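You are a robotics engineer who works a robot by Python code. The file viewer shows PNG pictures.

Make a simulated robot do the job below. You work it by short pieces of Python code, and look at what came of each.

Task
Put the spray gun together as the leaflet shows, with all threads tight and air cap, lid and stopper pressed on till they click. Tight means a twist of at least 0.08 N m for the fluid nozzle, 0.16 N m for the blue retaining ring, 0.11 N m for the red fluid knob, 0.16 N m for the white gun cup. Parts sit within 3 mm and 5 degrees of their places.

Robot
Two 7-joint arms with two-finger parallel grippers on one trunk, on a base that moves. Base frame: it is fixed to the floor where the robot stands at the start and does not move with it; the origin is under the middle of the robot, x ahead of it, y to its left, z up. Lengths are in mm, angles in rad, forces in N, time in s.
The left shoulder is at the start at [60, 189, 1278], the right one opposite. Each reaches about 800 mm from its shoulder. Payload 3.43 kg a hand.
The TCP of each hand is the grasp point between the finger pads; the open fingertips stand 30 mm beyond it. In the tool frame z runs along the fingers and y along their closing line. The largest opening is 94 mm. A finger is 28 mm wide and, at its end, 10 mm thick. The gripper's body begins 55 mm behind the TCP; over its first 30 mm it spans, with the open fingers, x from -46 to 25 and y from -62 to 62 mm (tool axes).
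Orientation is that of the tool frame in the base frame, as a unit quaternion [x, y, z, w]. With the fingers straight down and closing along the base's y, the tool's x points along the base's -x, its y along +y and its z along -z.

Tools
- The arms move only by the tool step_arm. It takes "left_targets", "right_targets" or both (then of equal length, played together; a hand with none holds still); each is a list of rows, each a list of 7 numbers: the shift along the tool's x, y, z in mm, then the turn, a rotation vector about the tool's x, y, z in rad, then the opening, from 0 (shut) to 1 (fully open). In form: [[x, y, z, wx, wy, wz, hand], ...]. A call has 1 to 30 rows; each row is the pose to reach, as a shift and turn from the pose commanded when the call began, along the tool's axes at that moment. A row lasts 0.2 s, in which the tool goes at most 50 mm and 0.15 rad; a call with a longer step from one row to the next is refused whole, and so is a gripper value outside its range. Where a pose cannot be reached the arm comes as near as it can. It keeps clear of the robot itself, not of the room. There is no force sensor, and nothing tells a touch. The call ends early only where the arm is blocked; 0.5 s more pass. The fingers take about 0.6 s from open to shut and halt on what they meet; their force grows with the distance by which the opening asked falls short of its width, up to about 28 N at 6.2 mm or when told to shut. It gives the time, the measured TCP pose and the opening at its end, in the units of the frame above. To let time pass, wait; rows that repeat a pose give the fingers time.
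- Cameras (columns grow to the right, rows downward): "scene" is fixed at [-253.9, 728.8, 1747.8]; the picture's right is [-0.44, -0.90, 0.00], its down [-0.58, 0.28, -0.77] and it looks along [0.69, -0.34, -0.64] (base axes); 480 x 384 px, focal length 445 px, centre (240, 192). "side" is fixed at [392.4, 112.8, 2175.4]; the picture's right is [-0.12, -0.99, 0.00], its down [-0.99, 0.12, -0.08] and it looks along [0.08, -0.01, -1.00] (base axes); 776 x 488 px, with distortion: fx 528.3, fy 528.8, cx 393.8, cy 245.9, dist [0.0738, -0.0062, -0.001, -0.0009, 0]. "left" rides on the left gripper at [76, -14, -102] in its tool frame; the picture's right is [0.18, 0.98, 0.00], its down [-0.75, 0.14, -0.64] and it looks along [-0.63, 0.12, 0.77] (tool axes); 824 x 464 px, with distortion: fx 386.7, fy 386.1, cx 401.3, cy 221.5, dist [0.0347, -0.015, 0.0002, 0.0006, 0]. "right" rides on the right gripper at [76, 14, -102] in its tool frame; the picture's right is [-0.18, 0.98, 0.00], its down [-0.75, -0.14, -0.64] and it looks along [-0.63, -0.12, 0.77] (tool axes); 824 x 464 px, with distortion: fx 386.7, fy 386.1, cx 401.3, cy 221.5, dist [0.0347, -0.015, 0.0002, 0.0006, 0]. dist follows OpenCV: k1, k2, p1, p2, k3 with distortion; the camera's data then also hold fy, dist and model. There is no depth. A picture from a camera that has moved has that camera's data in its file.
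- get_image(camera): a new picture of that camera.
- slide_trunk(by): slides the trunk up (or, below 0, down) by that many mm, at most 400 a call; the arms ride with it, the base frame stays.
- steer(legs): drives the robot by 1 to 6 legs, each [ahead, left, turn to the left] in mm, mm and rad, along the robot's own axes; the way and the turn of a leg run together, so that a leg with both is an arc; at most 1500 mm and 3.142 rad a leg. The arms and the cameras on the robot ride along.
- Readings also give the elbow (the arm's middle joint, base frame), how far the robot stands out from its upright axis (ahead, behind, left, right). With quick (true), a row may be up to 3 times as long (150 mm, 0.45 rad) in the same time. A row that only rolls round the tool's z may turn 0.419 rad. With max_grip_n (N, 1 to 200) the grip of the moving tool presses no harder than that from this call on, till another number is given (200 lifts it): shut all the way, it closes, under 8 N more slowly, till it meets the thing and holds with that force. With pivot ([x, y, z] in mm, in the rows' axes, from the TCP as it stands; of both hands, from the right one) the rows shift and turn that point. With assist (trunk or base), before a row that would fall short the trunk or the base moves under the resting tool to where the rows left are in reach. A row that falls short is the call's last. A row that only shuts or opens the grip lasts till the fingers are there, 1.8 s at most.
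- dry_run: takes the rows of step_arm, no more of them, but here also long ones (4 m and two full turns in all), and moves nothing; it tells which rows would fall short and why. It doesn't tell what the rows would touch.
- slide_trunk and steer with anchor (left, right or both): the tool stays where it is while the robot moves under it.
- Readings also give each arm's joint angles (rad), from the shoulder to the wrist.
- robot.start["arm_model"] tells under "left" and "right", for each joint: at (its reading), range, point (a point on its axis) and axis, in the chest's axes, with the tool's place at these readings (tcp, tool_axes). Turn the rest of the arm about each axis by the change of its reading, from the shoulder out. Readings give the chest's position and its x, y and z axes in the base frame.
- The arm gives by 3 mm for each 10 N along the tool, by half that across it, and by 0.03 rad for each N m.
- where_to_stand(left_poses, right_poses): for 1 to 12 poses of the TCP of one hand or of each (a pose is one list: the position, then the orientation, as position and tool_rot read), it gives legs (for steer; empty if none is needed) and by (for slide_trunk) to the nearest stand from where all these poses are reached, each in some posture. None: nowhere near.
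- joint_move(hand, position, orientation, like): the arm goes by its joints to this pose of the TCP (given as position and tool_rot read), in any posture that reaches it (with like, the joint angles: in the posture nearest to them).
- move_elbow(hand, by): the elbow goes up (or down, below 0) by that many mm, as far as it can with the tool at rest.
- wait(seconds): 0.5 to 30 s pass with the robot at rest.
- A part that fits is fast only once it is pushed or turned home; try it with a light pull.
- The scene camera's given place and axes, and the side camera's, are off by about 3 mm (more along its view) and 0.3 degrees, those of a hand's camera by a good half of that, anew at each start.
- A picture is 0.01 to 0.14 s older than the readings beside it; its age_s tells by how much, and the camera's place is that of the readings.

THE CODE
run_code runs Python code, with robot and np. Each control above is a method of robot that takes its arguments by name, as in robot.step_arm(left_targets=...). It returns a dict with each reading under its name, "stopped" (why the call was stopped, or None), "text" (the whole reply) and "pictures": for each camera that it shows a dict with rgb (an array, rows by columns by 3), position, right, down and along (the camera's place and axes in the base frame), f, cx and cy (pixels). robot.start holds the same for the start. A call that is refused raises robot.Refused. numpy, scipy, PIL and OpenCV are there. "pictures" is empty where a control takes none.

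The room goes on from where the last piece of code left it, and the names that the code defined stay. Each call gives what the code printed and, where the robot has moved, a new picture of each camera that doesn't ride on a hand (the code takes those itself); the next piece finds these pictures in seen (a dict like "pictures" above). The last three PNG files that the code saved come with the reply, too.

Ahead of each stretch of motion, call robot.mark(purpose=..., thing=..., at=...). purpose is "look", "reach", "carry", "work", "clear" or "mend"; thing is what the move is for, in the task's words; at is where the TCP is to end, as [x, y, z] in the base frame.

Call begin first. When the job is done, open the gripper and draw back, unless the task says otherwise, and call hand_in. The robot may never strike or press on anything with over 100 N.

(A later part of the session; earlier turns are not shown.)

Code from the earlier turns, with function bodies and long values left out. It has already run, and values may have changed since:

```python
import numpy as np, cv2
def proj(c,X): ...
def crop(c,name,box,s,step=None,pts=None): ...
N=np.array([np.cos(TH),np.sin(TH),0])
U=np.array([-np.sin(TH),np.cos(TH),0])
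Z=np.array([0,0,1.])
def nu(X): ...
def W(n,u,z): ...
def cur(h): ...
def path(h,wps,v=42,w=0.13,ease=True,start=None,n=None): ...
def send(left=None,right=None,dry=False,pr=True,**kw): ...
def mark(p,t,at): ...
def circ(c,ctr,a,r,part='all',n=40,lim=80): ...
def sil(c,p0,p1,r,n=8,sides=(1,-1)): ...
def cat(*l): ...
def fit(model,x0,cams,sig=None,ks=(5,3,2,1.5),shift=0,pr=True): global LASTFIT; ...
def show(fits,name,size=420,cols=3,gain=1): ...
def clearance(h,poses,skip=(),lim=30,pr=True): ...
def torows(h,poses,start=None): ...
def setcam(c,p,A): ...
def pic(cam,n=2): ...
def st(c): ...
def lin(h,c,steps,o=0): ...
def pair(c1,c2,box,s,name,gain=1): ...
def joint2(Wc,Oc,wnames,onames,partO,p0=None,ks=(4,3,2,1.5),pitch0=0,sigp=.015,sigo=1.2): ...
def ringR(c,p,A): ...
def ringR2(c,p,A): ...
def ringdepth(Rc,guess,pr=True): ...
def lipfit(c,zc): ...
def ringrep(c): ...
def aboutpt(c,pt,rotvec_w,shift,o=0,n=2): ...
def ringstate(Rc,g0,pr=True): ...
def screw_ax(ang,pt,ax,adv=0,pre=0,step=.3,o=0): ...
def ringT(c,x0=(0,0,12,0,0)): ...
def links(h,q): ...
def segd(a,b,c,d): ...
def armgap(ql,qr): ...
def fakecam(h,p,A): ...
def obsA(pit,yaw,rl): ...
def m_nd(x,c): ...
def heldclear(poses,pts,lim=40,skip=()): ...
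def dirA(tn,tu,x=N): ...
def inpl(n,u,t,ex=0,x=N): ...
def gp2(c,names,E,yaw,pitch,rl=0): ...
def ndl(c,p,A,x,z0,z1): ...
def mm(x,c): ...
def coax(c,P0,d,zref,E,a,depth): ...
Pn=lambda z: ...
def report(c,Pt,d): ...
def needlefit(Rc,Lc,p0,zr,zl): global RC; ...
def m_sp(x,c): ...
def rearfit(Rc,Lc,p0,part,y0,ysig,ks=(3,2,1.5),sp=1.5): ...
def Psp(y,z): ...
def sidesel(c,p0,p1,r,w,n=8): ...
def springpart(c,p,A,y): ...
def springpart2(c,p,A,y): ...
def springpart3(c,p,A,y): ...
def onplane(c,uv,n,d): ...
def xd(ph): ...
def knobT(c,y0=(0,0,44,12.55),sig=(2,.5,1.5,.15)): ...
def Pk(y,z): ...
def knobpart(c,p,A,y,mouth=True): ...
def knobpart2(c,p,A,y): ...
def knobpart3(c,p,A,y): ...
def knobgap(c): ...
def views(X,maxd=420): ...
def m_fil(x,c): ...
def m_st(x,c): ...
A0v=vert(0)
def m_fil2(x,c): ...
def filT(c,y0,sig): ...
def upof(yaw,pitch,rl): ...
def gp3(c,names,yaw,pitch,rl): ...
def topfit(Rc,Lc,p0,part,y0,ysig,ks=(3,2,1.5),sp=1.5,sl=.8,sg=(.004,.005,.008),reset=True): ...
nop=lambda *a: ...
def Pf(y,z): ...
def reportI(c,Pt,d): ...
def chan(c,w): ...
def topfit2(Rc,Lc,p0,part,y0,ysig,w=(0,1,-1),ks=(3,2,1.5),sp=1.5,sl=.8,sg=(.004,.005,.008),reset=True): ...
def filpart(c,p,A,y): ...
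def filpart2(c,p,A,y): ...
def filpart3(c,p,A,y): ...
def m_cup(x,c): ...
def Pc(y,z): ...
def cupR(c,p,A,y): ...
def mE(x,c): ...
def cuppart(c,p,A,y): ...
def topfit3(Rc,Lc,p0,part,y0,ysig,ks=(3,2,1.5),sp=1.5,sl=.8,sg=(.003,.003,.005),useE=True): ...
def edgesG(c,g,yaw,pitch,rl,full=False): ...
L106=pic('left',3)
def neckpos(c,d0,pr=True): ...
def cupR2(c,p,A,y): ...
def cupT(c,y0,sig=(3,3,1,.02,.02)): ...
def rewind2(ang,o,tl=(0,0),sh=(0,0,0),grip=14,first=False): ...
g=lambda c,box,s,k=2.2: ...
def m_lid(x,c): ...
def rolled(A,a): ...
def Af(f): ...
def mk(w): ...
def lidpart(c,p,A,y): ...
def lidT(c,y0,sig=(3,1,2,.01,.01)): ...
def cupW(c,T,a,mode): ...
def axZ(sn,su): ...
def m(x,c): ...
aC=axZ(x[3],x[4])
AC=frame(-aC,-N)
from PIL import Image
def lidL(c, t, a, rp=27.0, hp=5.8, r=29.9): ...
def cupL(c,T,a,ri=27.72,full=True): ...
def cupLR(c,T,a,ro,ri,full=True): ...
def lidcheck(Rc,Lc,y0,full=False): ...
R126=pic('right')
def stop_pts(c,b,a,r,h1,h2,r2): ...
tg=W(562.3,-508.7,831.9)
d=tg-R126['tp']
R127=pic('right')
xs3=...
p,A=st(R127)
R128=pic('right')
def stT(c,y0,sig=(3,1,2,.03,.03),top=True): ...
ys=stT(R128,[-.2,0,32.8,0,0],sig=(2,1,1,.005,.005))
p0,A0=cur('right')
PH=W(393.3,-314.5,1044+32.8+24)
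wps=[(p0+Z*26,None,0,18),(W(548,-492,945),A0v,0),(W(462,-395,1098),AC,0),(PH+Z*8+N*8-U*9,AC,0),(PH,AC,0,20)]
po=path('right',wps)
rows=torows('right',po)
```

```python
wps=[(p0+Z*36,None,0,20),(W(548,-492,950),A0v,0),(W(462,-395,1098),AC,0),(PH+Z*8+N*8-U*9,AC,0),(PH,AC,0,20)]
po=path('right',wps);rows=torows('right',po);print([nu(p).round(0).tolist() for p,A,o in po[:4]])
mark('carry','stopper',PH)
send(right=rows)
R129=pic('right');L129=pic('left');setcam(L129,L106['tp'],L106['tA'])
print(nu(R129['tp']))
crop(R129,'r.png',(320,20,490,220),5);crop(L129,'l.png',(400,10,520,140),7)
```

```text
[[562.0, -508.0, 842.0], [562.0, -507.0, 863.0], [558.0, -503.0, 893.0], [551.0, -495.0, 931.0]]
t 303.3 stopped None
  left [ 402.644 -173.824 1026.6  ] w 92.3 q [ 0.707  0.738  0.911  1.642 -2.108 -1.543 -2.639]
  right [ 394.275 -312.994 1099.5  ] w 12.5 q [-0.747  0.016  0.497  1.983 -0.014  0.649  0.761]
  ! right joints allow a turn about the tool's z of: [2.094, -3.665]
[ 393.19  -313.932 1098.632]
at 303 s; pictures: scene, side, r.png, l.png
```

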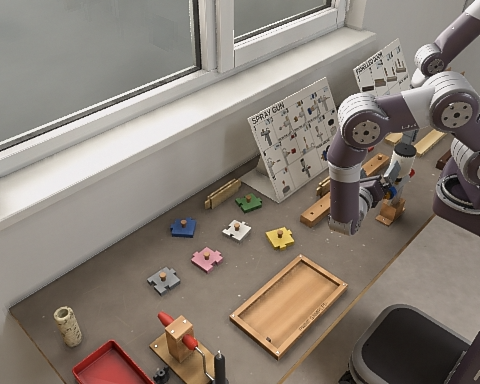

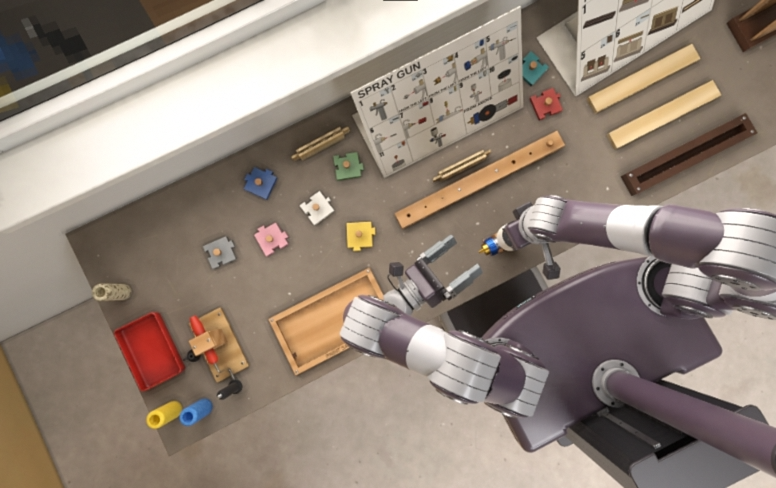

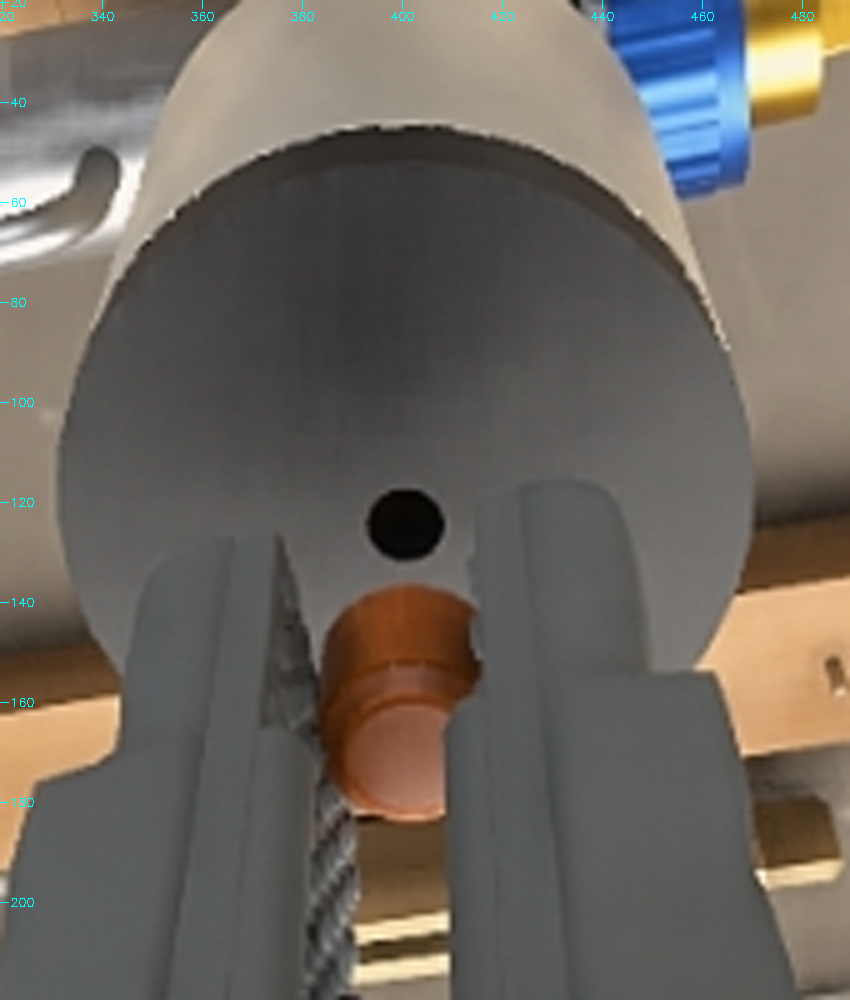

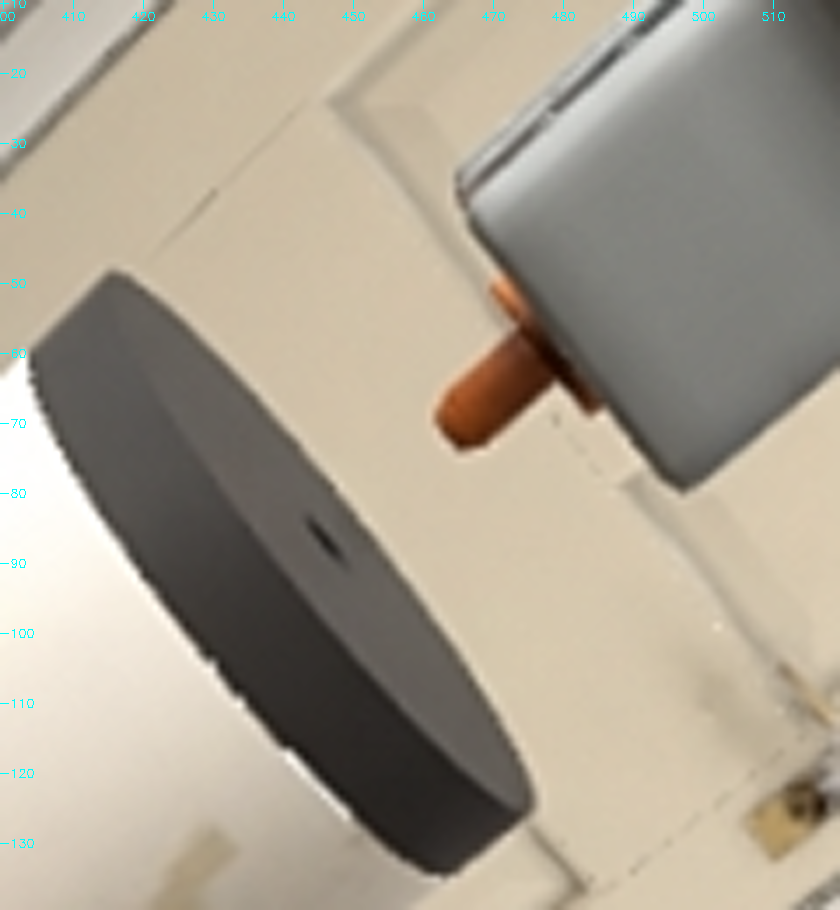

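```python
def lidW(c,t,a):
    if c['cam']=='right': return [circ(c,t,a,29.9,(-110,-65),n=20),circ(c,t,a,29.9,(60,105),n=20),circ(c,t-a*9,a,29.9,(-55,50),n=40),circ(c,t,a,3.23,'all',n=20)]
    return [circ(c,t,a,29.9,(95,265),n=50),sil(c,t-a*.5,t-a*8.5,29.9,5),circ(c,t-a*9,a,29.9,(-80,80),n=40)]
def stemL(c,b,a,r,l,ch=1.2):
    return [sil(c,b-a*1.5,b-a*(l-ch),r,10),circ(c,b-a*l,a,r-ch*.7,(-60,60),n=10),sil(c,b+a*.2,b+a*1.6,7.01,3)]
def stcheck(Rc,Lc,y0,hole=True):
    p,A=st(Rc)
    def m(y,c):
        a=-A@np.array([y[3],y[4],1.]);a/=np.linalg.norm(a);b=p+A@np.array(y[:3])
        return cat(circ(c,b,a,7.01,(-55,40)),sidesel(c,b+a*2,b+a*9,7.01,-U,5),circ(c,b+a*12.76,a,4.47,(-200,10),n=36))
    y=fit(m,y0,[chan(Rc,[1,0,-.8])],sig=(2,1,1,.01,.01),ks=(4,3,2,1.5));F0=[(Rc,LASTFIT[0][1])]
    b=p+A@y[:3]
    xr=fit(lambda x,c:cat(*lidW(c,W(*x),aC)[:4 if hole else 3]),[393.3,-314.5,1043.5],[Rc],sig=[3,3,3],ks=(6,4,3,2,1.5));F1=LASTFIT
    print('R: stopper base',nu(b),'lid',xr,' lid-stopper',xr-nu(b+aC*((W(*xr)-b)@aC)), 'height',(b-W(*xr))@aC)
    return y,b,xr,F0+F1
ys,b,xr,FF=stcheck(R129,L129,ys)
xl=fit(lambda x,c:cat(*lidW(c,W(*x),aC)),[394,xr[1],1042.6],[L129],sig=[3,.2,3],ks=(4,3,2,1.5));F2=LASTFIT
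xb=fit(lambda x,c:cat(*stemL(c,W(*x[:3]),axZ(x[3],.006),x[4],x[5])),np.r_[nu(b)+[.7,0,-.7],0,2.9,10],[L129],sig=[3,.2,3,.05,1,2],ks=(4,3,2,1.5));F3=LASTFIT
show(FF+F2+F3,'f.png',700,cols=2)
```

```text
fit [-0.486 -0.001 32.501  0.    -0.001] rms 0.35 n ['27/43'] 
fit [ 392.749 -314.943 1043.627] rms 0.27 n ['60/60'] 
R: stopper base [ 393.72  -314.307 1066.133] lid [ 392.749 -314.943 1043.627]  lid-stopper [-1.002 -0.497  0.002] height 22.50901156321402
fit [ 394.045 -314.986 1042.726] rms 0.32 n ['55/55'] 
fit [ 394.343 -314.313 1065.961   -0.005    2.728    9.769] rms 0.25 n ['31/31']
at 303 s; pictures: f.png
```

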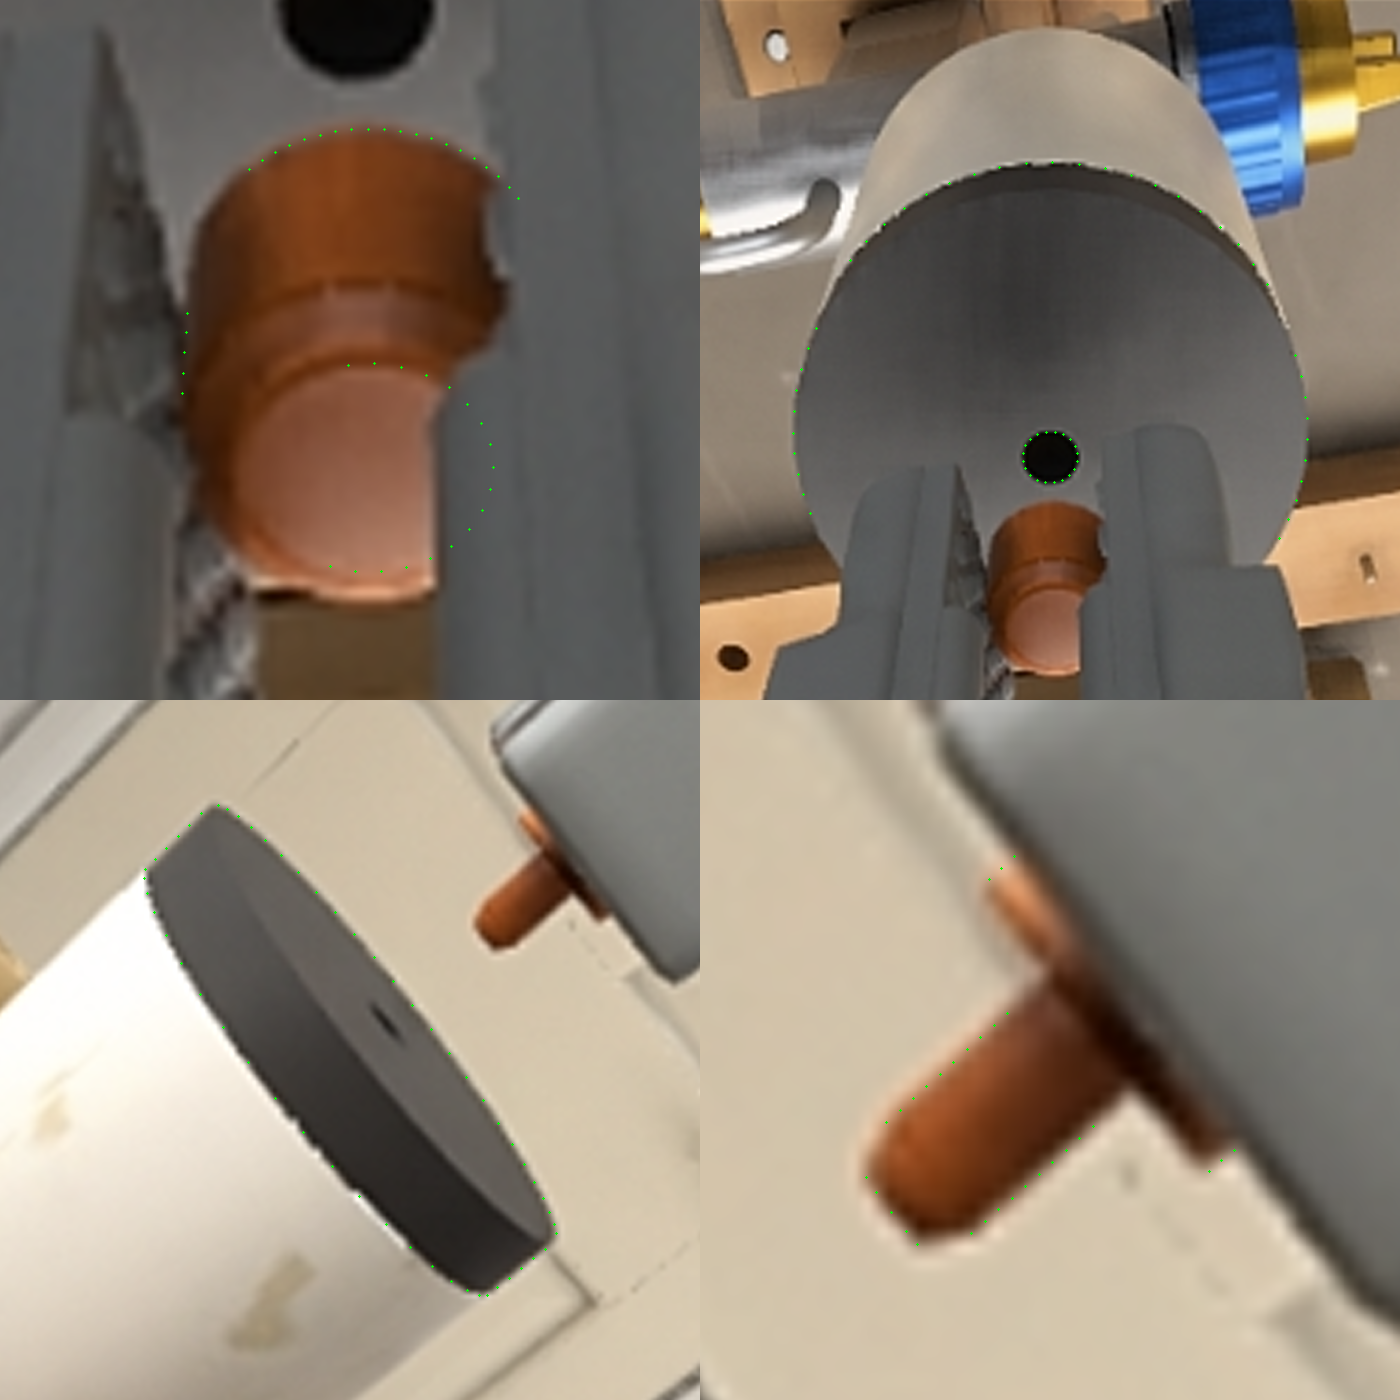

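```python
dl=-N*.2-U*.4
mark('carry','stopper',R129['tp']+dl-aC*16.4)
send(right=lin('right',R129,[dl-aC*4,dl-aC*9,dl-aC*12.5,dl-aC*14.7,dl-aC*16.4]))
R130=pic('right');L130=pic('left');setcam(L130,L106['tp'],L106['tA'])
print(nu(R130['tp']))
ys2,b,xr,FF=stcheck(R130,L130,ys,hole=False)
xl=fit(lambda x,c:cat(*lidW(c,W(*x),aC)[1:]),[394,xr[1],1042.6],[L130],sig=[3,.2,3],ks=(4,3,2,1.5));F2=LASTFIT
show(FF+F2,'f.png',600);pair(L129,L130,(400,30,500,140),9,'l.png')
```

```text
t 304.7 stopped None
  left [ 402.551 -173.789 1026.6  ] w 92.3 q [ 0.707  0.738  0.911  1.642 -2.108 -1.543 -2.639]
  right [ 394.102 -313.463 1082.3  ] w 12.5 q [-0.747  0.045  0.525  1.981 -0.014  0.595  0.761]
  ! right joints allow a turn about the tool's z of: [2.094, -3.665]
[ 393.341 -313.701 1082.786]
fit [-0.685 -0.093 33.012 -0.002 -0.003] rms 0.39 n ['29/43'] 
fit [ 392.739 -314.699 1044.656] rms 0.34 n ['40/40'] 
R: stopper base [ 394.069 -314.16  1049.777] lid [ 392.739 -314.699 1044.656]  lid-stopper [-1.337 -0.508  0.001] height 5.122464458851689
fit [ 394.238 -314.751 1042.706] rms 0.4 n ['30/30']
at 305 s; pictures: scene, side, f.png, l.png
```

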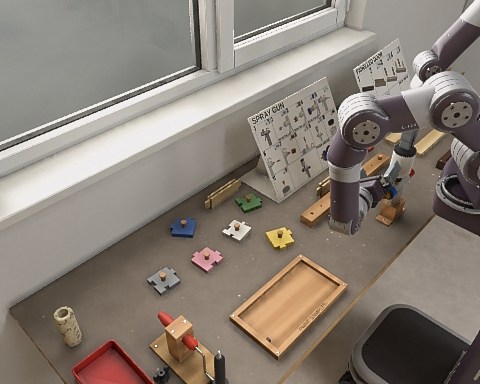

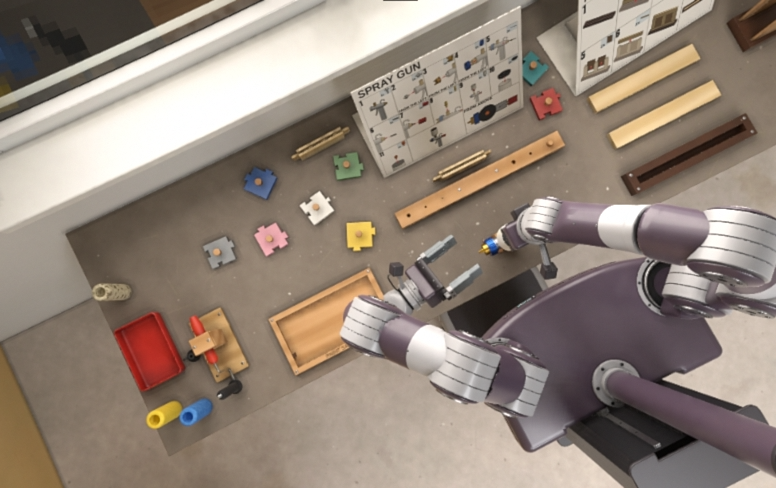

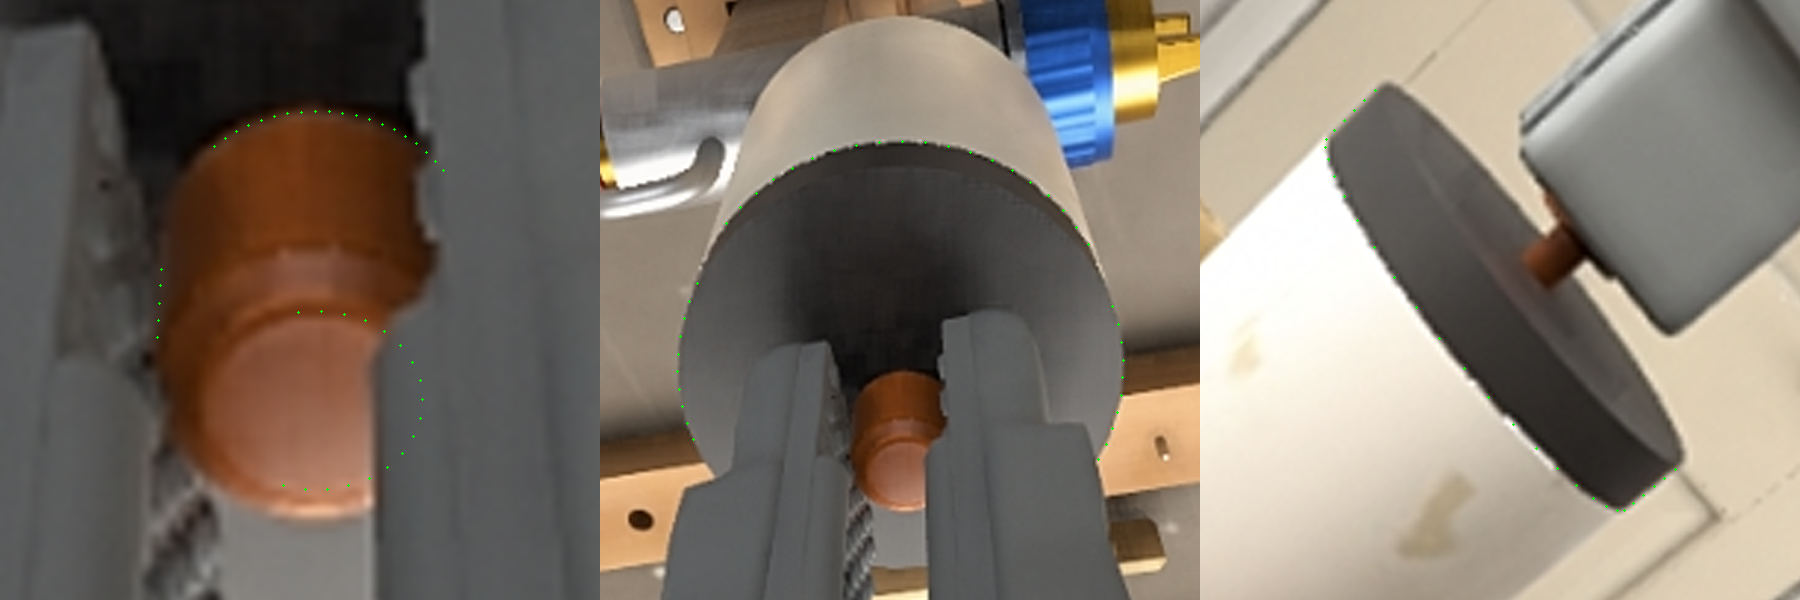

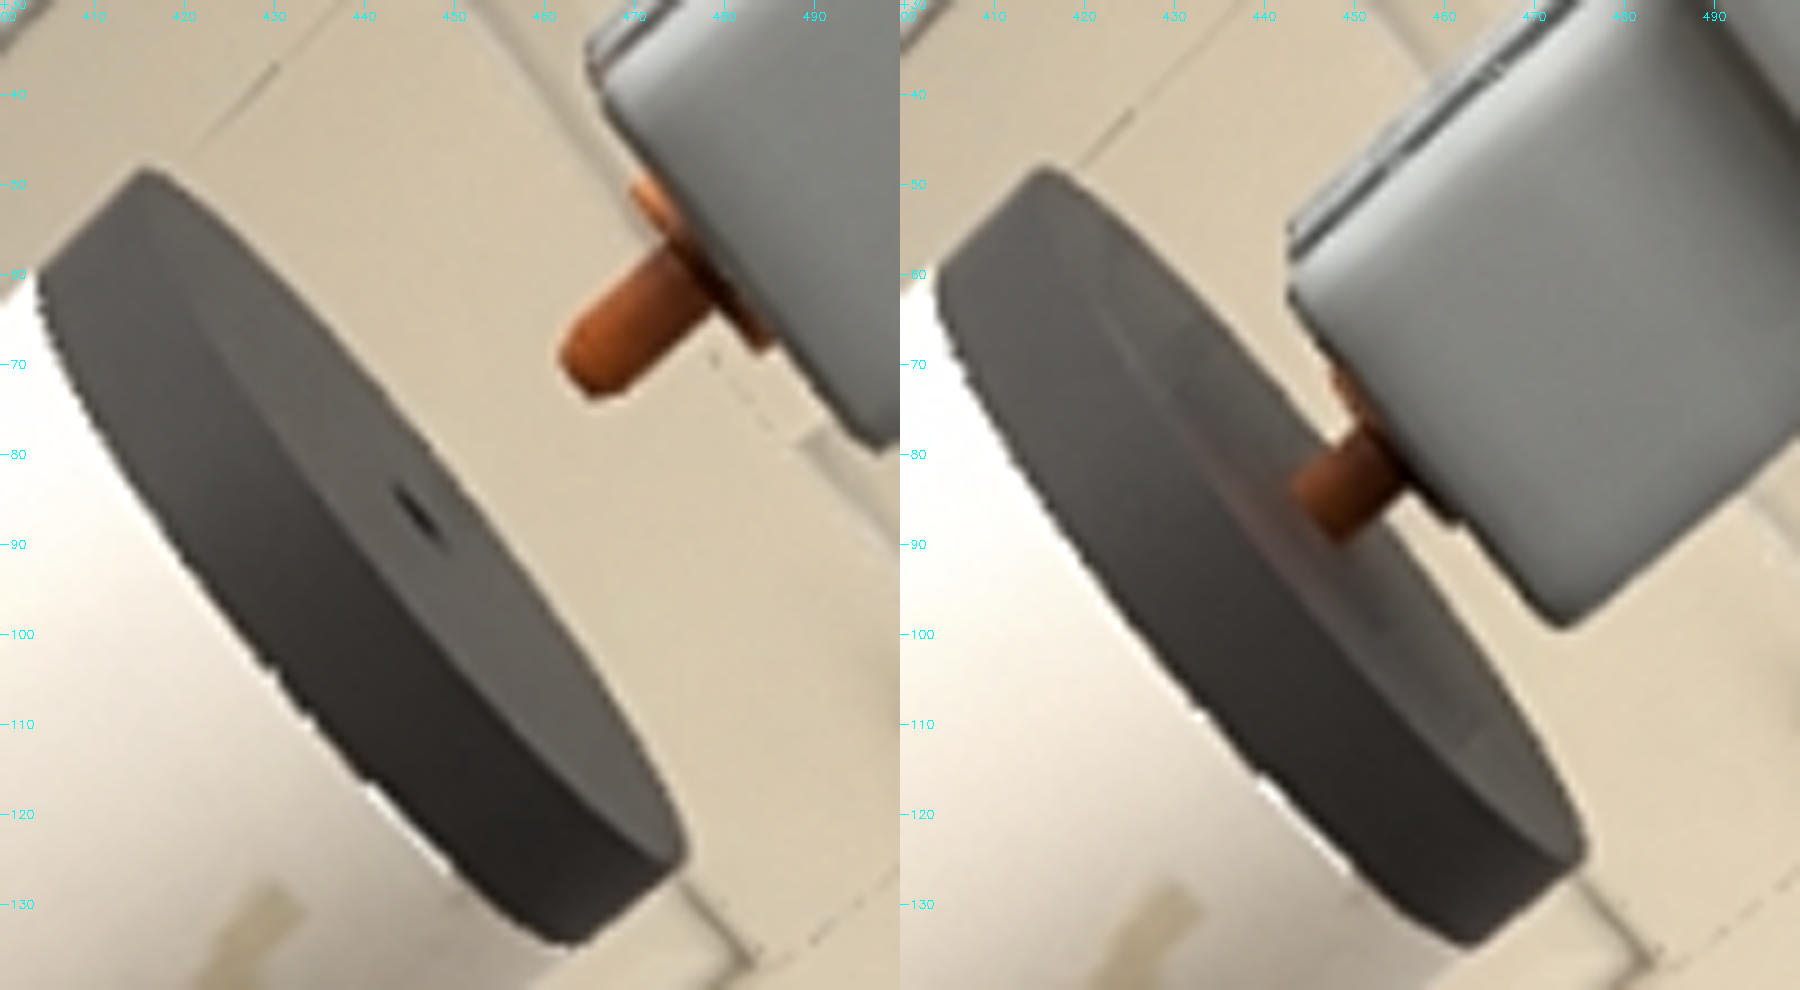

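```python
mark('work','stopper',R130['tp']-aC*6.2)
dl=-U*.25
send(right=lin('right',R130,[dl-aC*3,dl-aC*6,dl-aC*8.5,dl-aC*11,dl-aC*13,dl-aC*14.4]))
R131=pic('right');L131=pic('left');setcam(L131,L106['tp'],L106['tA'])
print(nu(R131['tp']))
ys3,b,xr,FF=stcheck(R131,L131,ys,hole=False)
xl=fit(lambda x,c:cat(*lidW(c,W(*x),aC)[1:]),[394,xr[1],1042.6],[L131],sig=[3,.2,3],ks=(4,3,2,1.5));F2=LASTFIT
show(FF+F2,'f.png',600);pair(L130,L131,(400,30,500,140),9,'l.png',gain=1.4)
```

```text
t 306.1 stopped None
  left [ 399.968 -174.437 1027.1  ] w 92.3 q [ 0.707  0.74   0.911  1.641 -2.108 -1.543 -2.639]
  right [ 394.487 -313.285 1076.1  ] w 12.5 q [-0.749  0.059  0.538  1.979 -0.017  0.567  0.766]
  ! right joints allow a turn about the tool's z of: [2.269, -3.665]
[ 393.652 -312.69  1075.971]
fit [-0.674 -0.109 32.95  -0.001 -0.003] rms 0.33 n ['25/43'] 
fit [ 393.71  -313.068 1043.993] rms 0.29 n ['40/40'] 
R: stopper base [ 394.536 -313.062 1043.028] lid [ 393.71  -313.068 1043.993]  lid-stopper [-0.824 -0.012 -0.001] height -0.9664801035634975
fit [ 395.167 -313.121 1042.323] rms 0.39 n ['30/30']
at 306 s; pictures: scene, side, f.png, l.png
```

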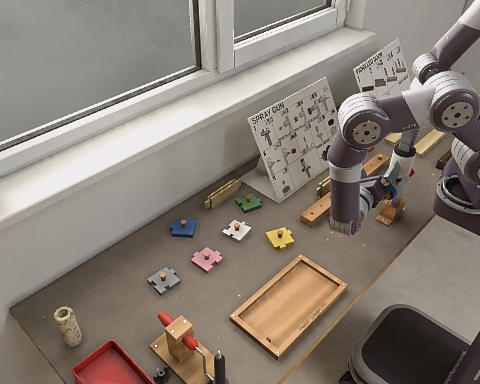

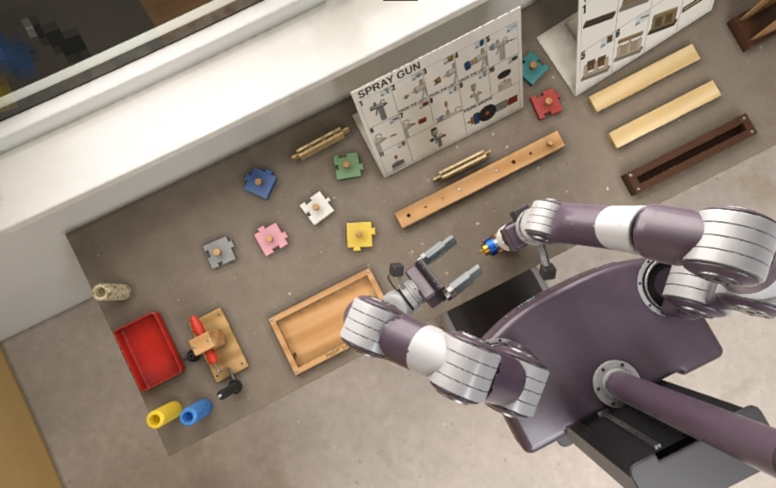

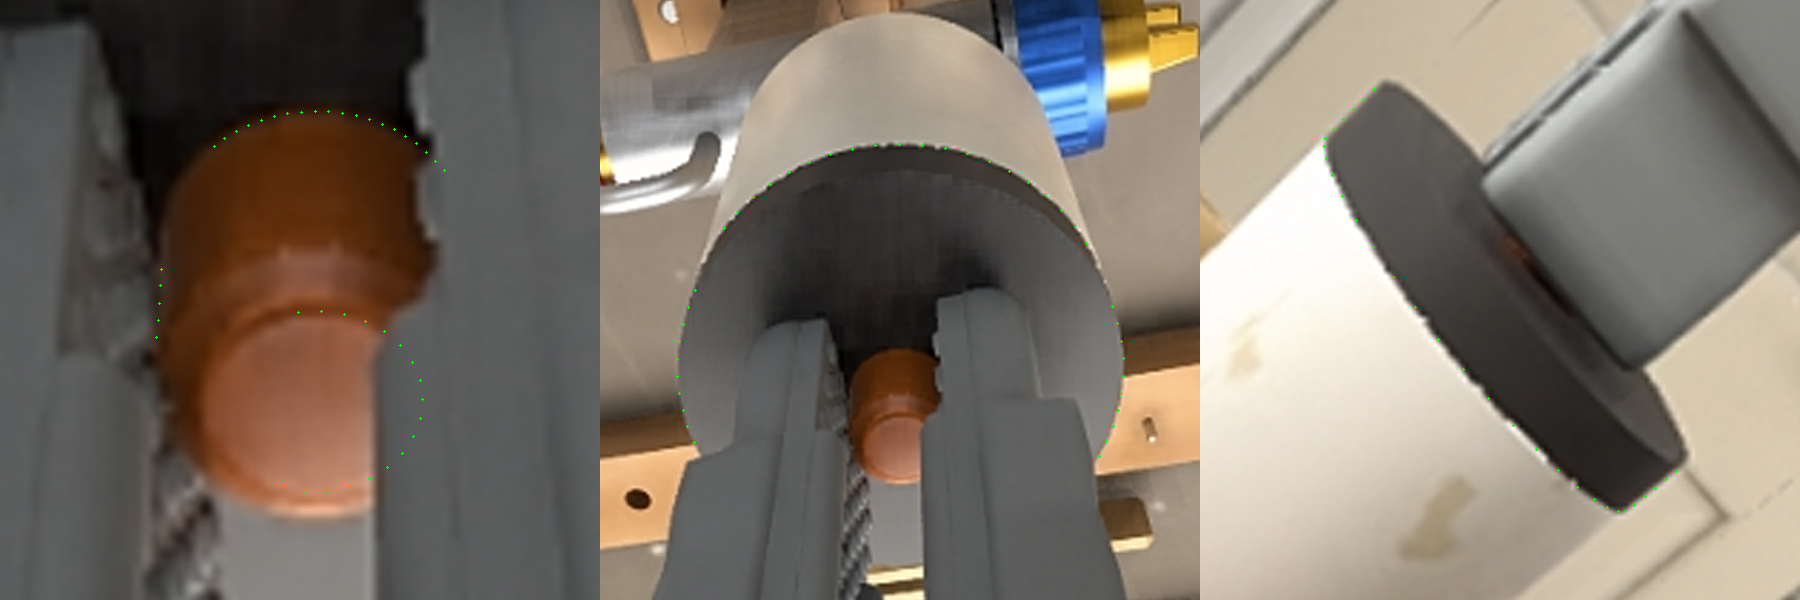

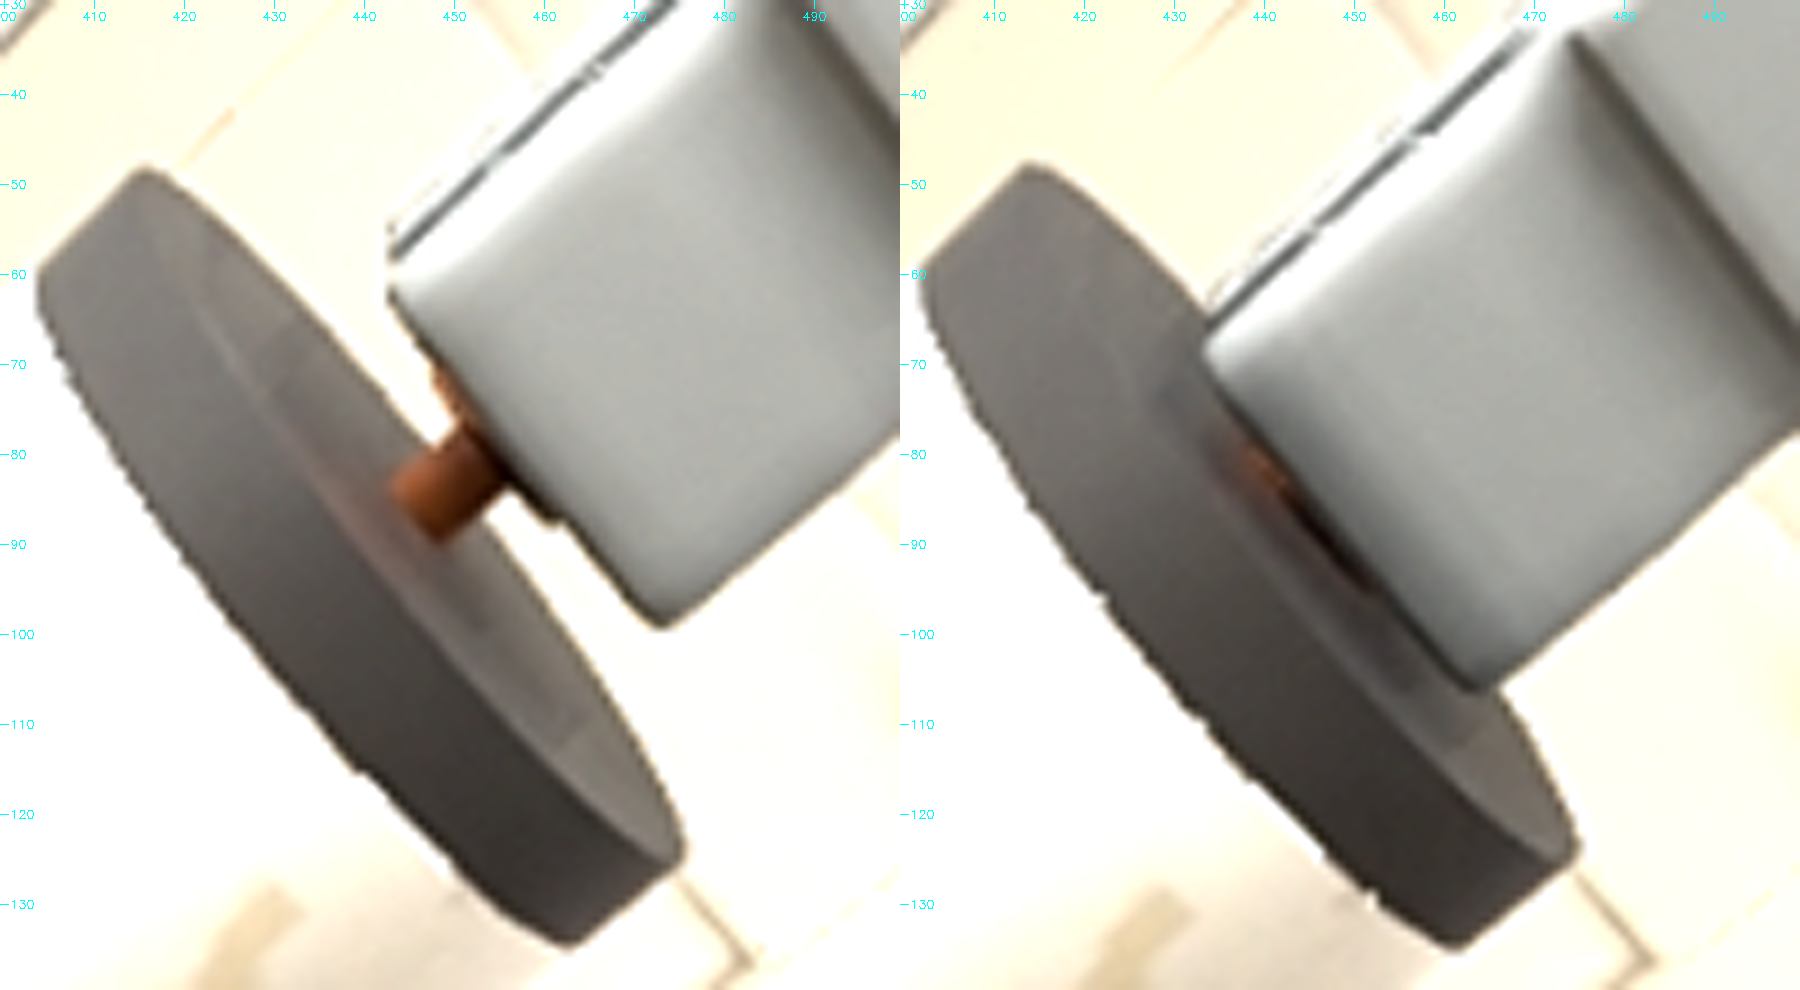

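```python
mark('work','stopper',R131['tp']+aC*1.8)
send(right=lin('right',R131,[aC*4,aC*7.2,aC*9.1,aC*10.1]))
R132=pic('right');L132=pic('left');setcam(L132,L106['tp'],L106['tA'])
print(nu(R132['tp']))
ys4,b,xr,FF=stcheck(R132,L132,ys,hole=False)
xl=fit(lambda x,c:cat(*lidW(c,W(*x),aC)[1:]),[394,xr[1],1042.6],[L132],sig=[3,.2,3],ks=(4,3,2,1.5));F2=LASTFIT
show(FF+F2,'f.png',600);pair(L131,L132,(400,30,500,140),9,'l.png',gain=1.4)
```

```text
t 307.2 stopped None
  left [ 401.533 -173.948 1027.   ] w 92.3 q [ 0.707  0.737  0.911  1.644 -2.108 -1.543 -2.639]
  right [ 393.929 -313.932 1078.1  ] w 12.5 q [-0.749  0.052  0.532  1.981 -0.014  0.581  0.763]
  ! right joints allow a turn about the tool's z of: [2.269, -3.665]
[ 393.598 -313.813 1077.515]
fit [-0.728 -0.145 33.065 -0.002 -0.003] rms 0.41 n ['29/43'] 
fit [ 393.251 -314.698 1043.047] rms 0.31 n ['39/40'] 
R: stopper base [ 394.37  -314.282 1044.453] lid [ 393.251 -314.698 1043.047]  lid-stopper [-1.122 -0.407  0.001] height 1.4078124945585089
fit [ 393.855 -314.743 1042.266] rms 0.33 n ['30/30']
at 307 s; pictures: scene, side, f.png, l.png
```

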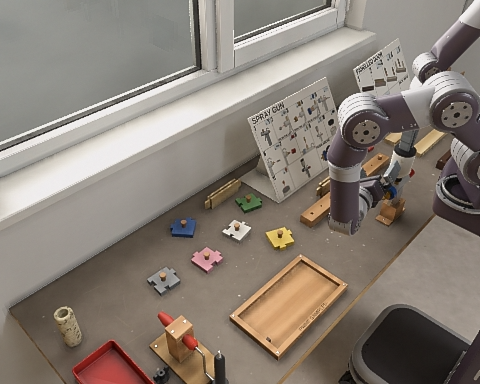

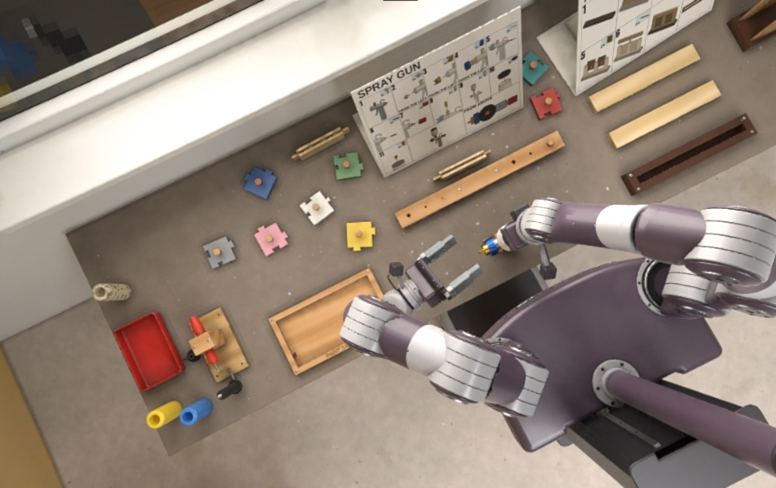

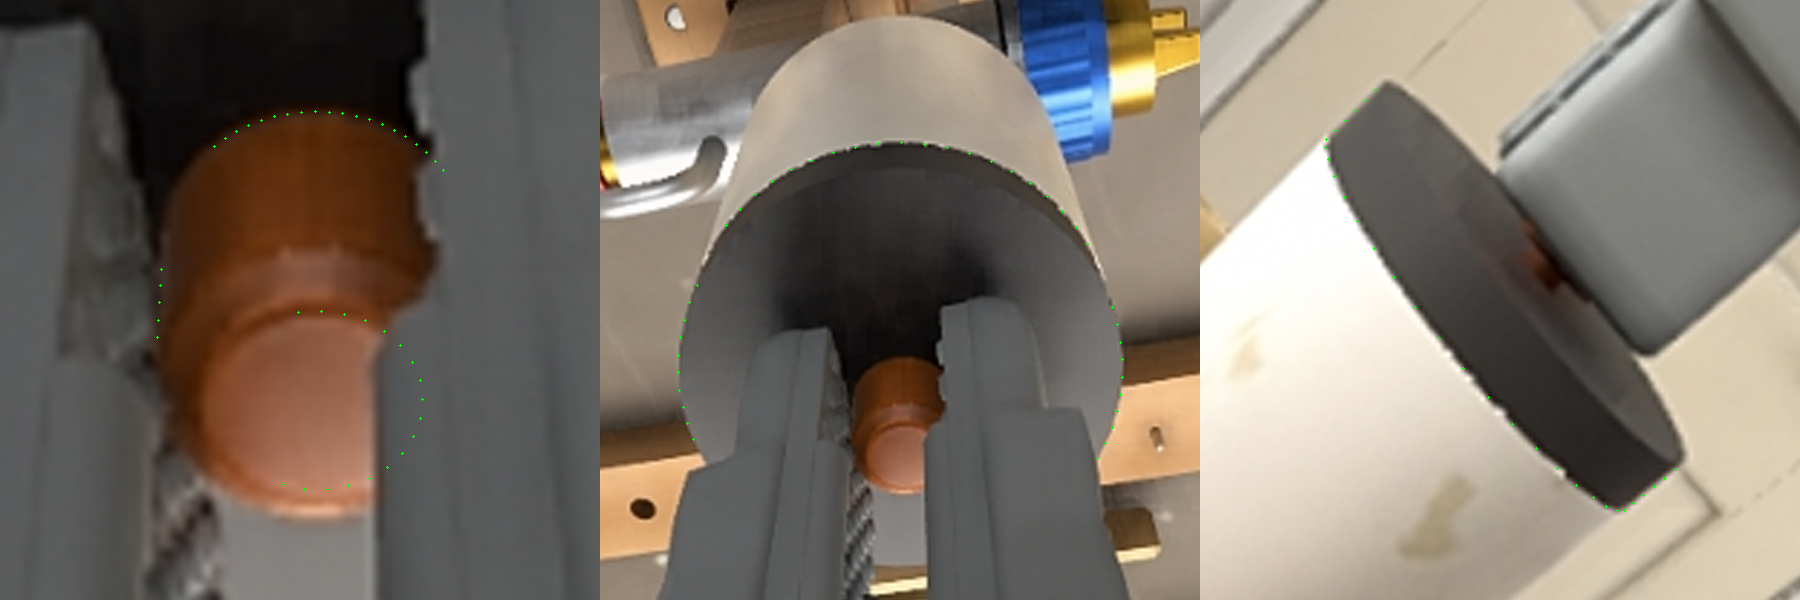

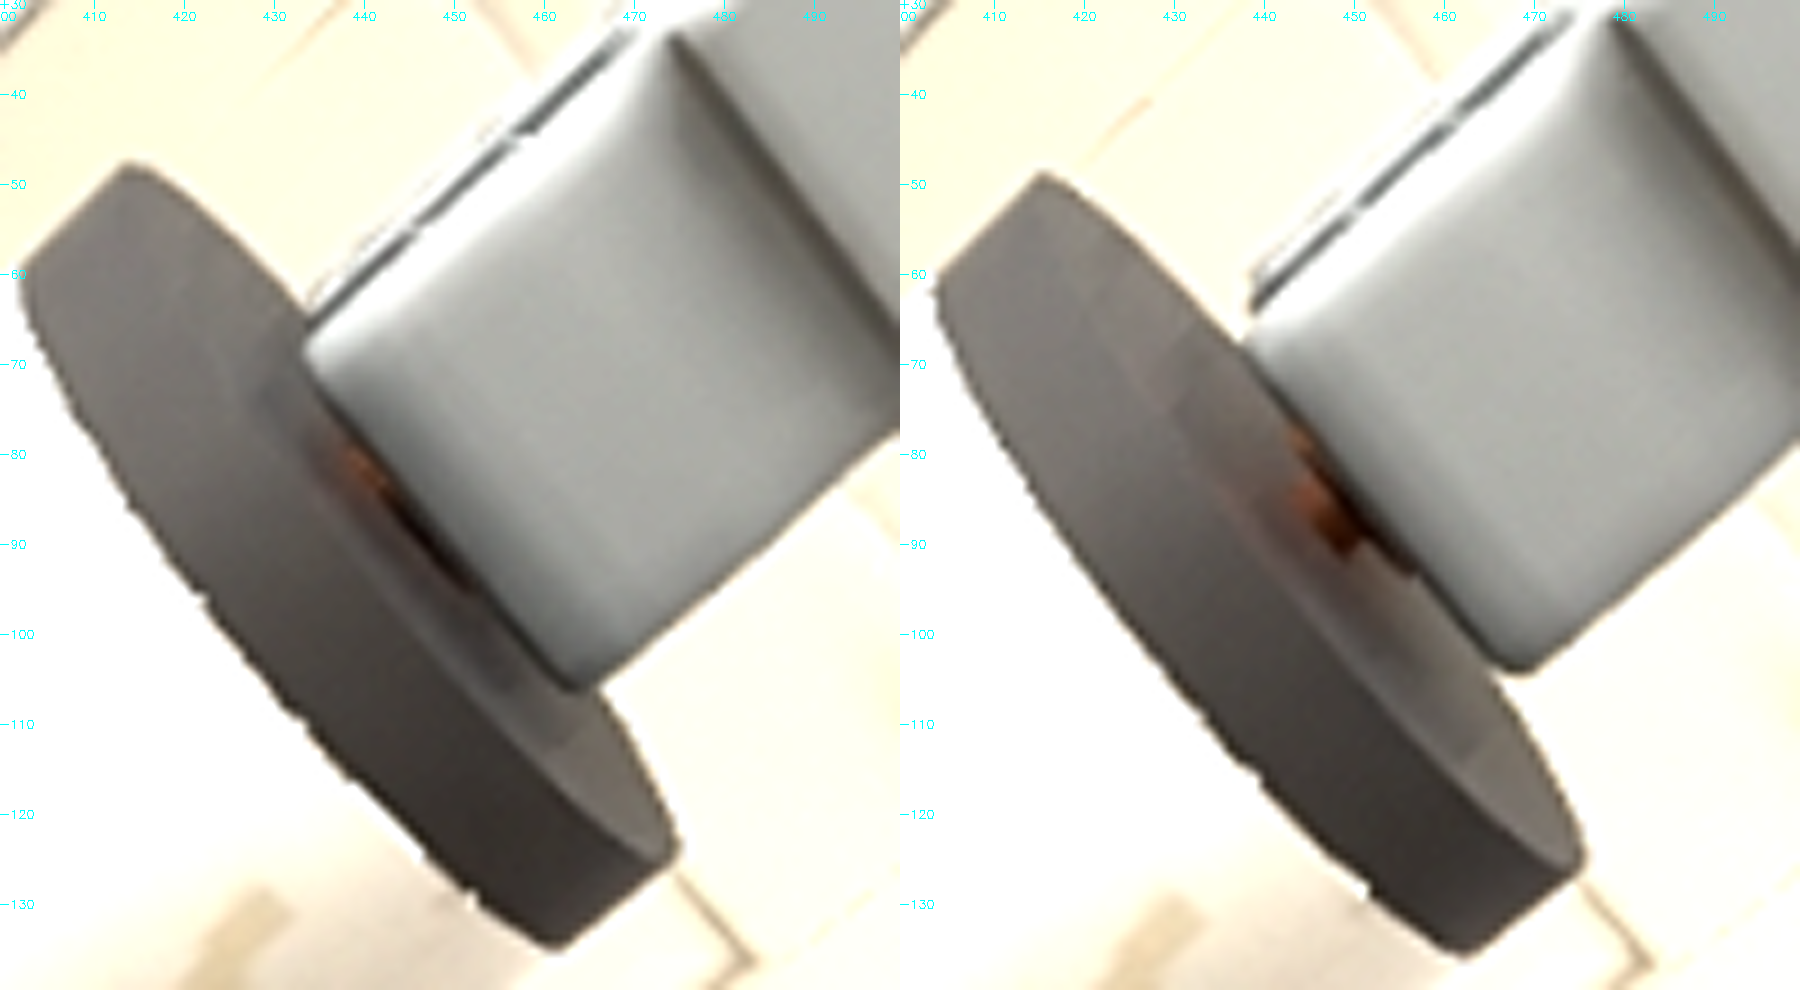

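```python
def shiftof(c0,c1,box,rng=14,guess=(0,0)):
    g=lambda c:cv2.GaussianBlur(c['rgb'].astype(np.float32).mean(2),(0,0),.7)
    s=6;x0,y0,x1,y1=box;gx,gy=guess
    T=cv2.resize(g(c0)[y0:y1,x0:x1],None,fx=s,fy=s,interpolation=cv2.INTER_CUBIC)
    X0=x0-rng+gx;Y0=max(y0-rng+gy,0)
    I=cv2.resize(g(c1)[Y0:y1+rng+gy,X0:x1+rng+gx],None,fx=s,fy=s,interpolation=cv2.INTER_CUBIC)
    r=cv2.matchTemplate(I,T,cv2.TM_CCOEFF_NORMED);j,i=np.unravel_index(r.argmax(),r.shape)
    return np.array([X0+i/s-x0,Y0+j/s-y0]),r.max()
def relgap(c0,c1):
    f,q=shiftof(c0,c1,(466,25,505,62))
    l1,q1=shiftof(c0,c1,(396,42,424,70),5);l2,q2=shiftof(c0,c1,(452,116,482,142),5)
    P=W(394,-295,1075);J=np.array([proj(c0,P+e)[0]-proj(c0,P)[0] for e in(N,Z)]).T
    P=W(394,-314.7,1038);J2=np.array([proj(c0,P+e)[0]-proj(c0,P)[0] for e in(N,Z)]).T
    df=np.linalg.solve(J,f);dl=np.linalg.solve(J2,(l1+l2)/2);print('finger',df.round(2),round(float(q),3),'lid',dl.round(2),'rel',(df-dl).round(2));return (df-dl)[1]
for c in (L130,L132): relgap(L131,c)
crop(L131,'l.png',(390,10,520,150),6)
```

```text
finger [-0.01  6.63] 0.998 lid [-0.67  0.52] rel [0.67 6.11]
finger [-0.74  2.52] 0.998 lid [-0.99  0.12] rel [0.26 2.4 ]
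at 307 s; pictures: l.png
```

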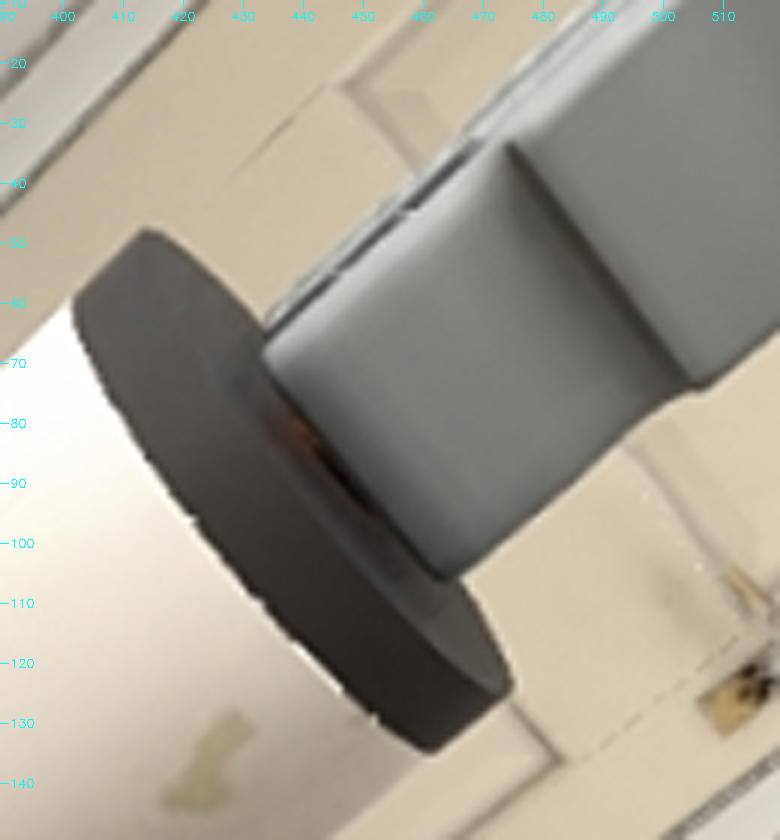

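```python
mark('mend','stopper',R132['tp']+aC*8.5)
send(right=lin('right',R132,[aC*4.5,aC*8.5]))
R133=pic('right');L133=pic('left');setcam(L133,L106['tp'],L106['tA'])
print(nu(R133['tp']))
ys5,b,xr,FF=stcheck(R133,L133,ys,hole=False)
xl=fit(lambda x,c:cat(*lidW(c,W(*x),aC)[1:]),[394,xr[1],1042.6],[L133],sig=[3,.2,3],ks=(4,3,2,1.5));F2=LASTFIT
xb=fit(lambda x,c:cat(*stemL(c,W(*x[:3]),axZ(0,.006),2.73,9.77)),[394.2,xr[1],1053.3],[L133],sig=[3,.2,3],ks=(3,2,1.5));F3=LASTFIT
show(FF[1:]+F2+F3,'f.png',600);crop(L133,'l.png',(400,30,500,140),9)
```

```text
t 308.0 stopped None
  left [ 401.499 -174.042 1026.8  ] w 92.3 q [ 0.707  0.738  0.911  1.642 -2.108 -1.543 -2.639]
  right [ 393.49  -314.836 1086.   ] w 12.5 q [-0.749  0.037  0.517  1.983 -0.014  0.609  0.763]
  ! right joints allow a turn about the tool's z of: [2.269, -3.665]
[ 393.149 -314.075 1086.722]
fit [-0.653 -0.084 32.984 -0.001 -0.002] rms 0.39 n ['27/43'] 
fit [ 392.941 -314.721 1043.817] rms 0.29 n ['40/40'] 
R: stopper base [ 393.84  -314.531 1053.742] lid [ 392.941 -314.721 1043.817]  lid-stopper [-0.913 -0.128 -0.   ] height 9.924590957985718
fit [ 393.831 -314.759 1042.426] rms 0.31 n ['30/30'] 
fit [ 393.846 -314.728 1053.213] rms 0.58 n ['30/31']
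at 308 s; pictures: scene, side, f.png, l.png
```

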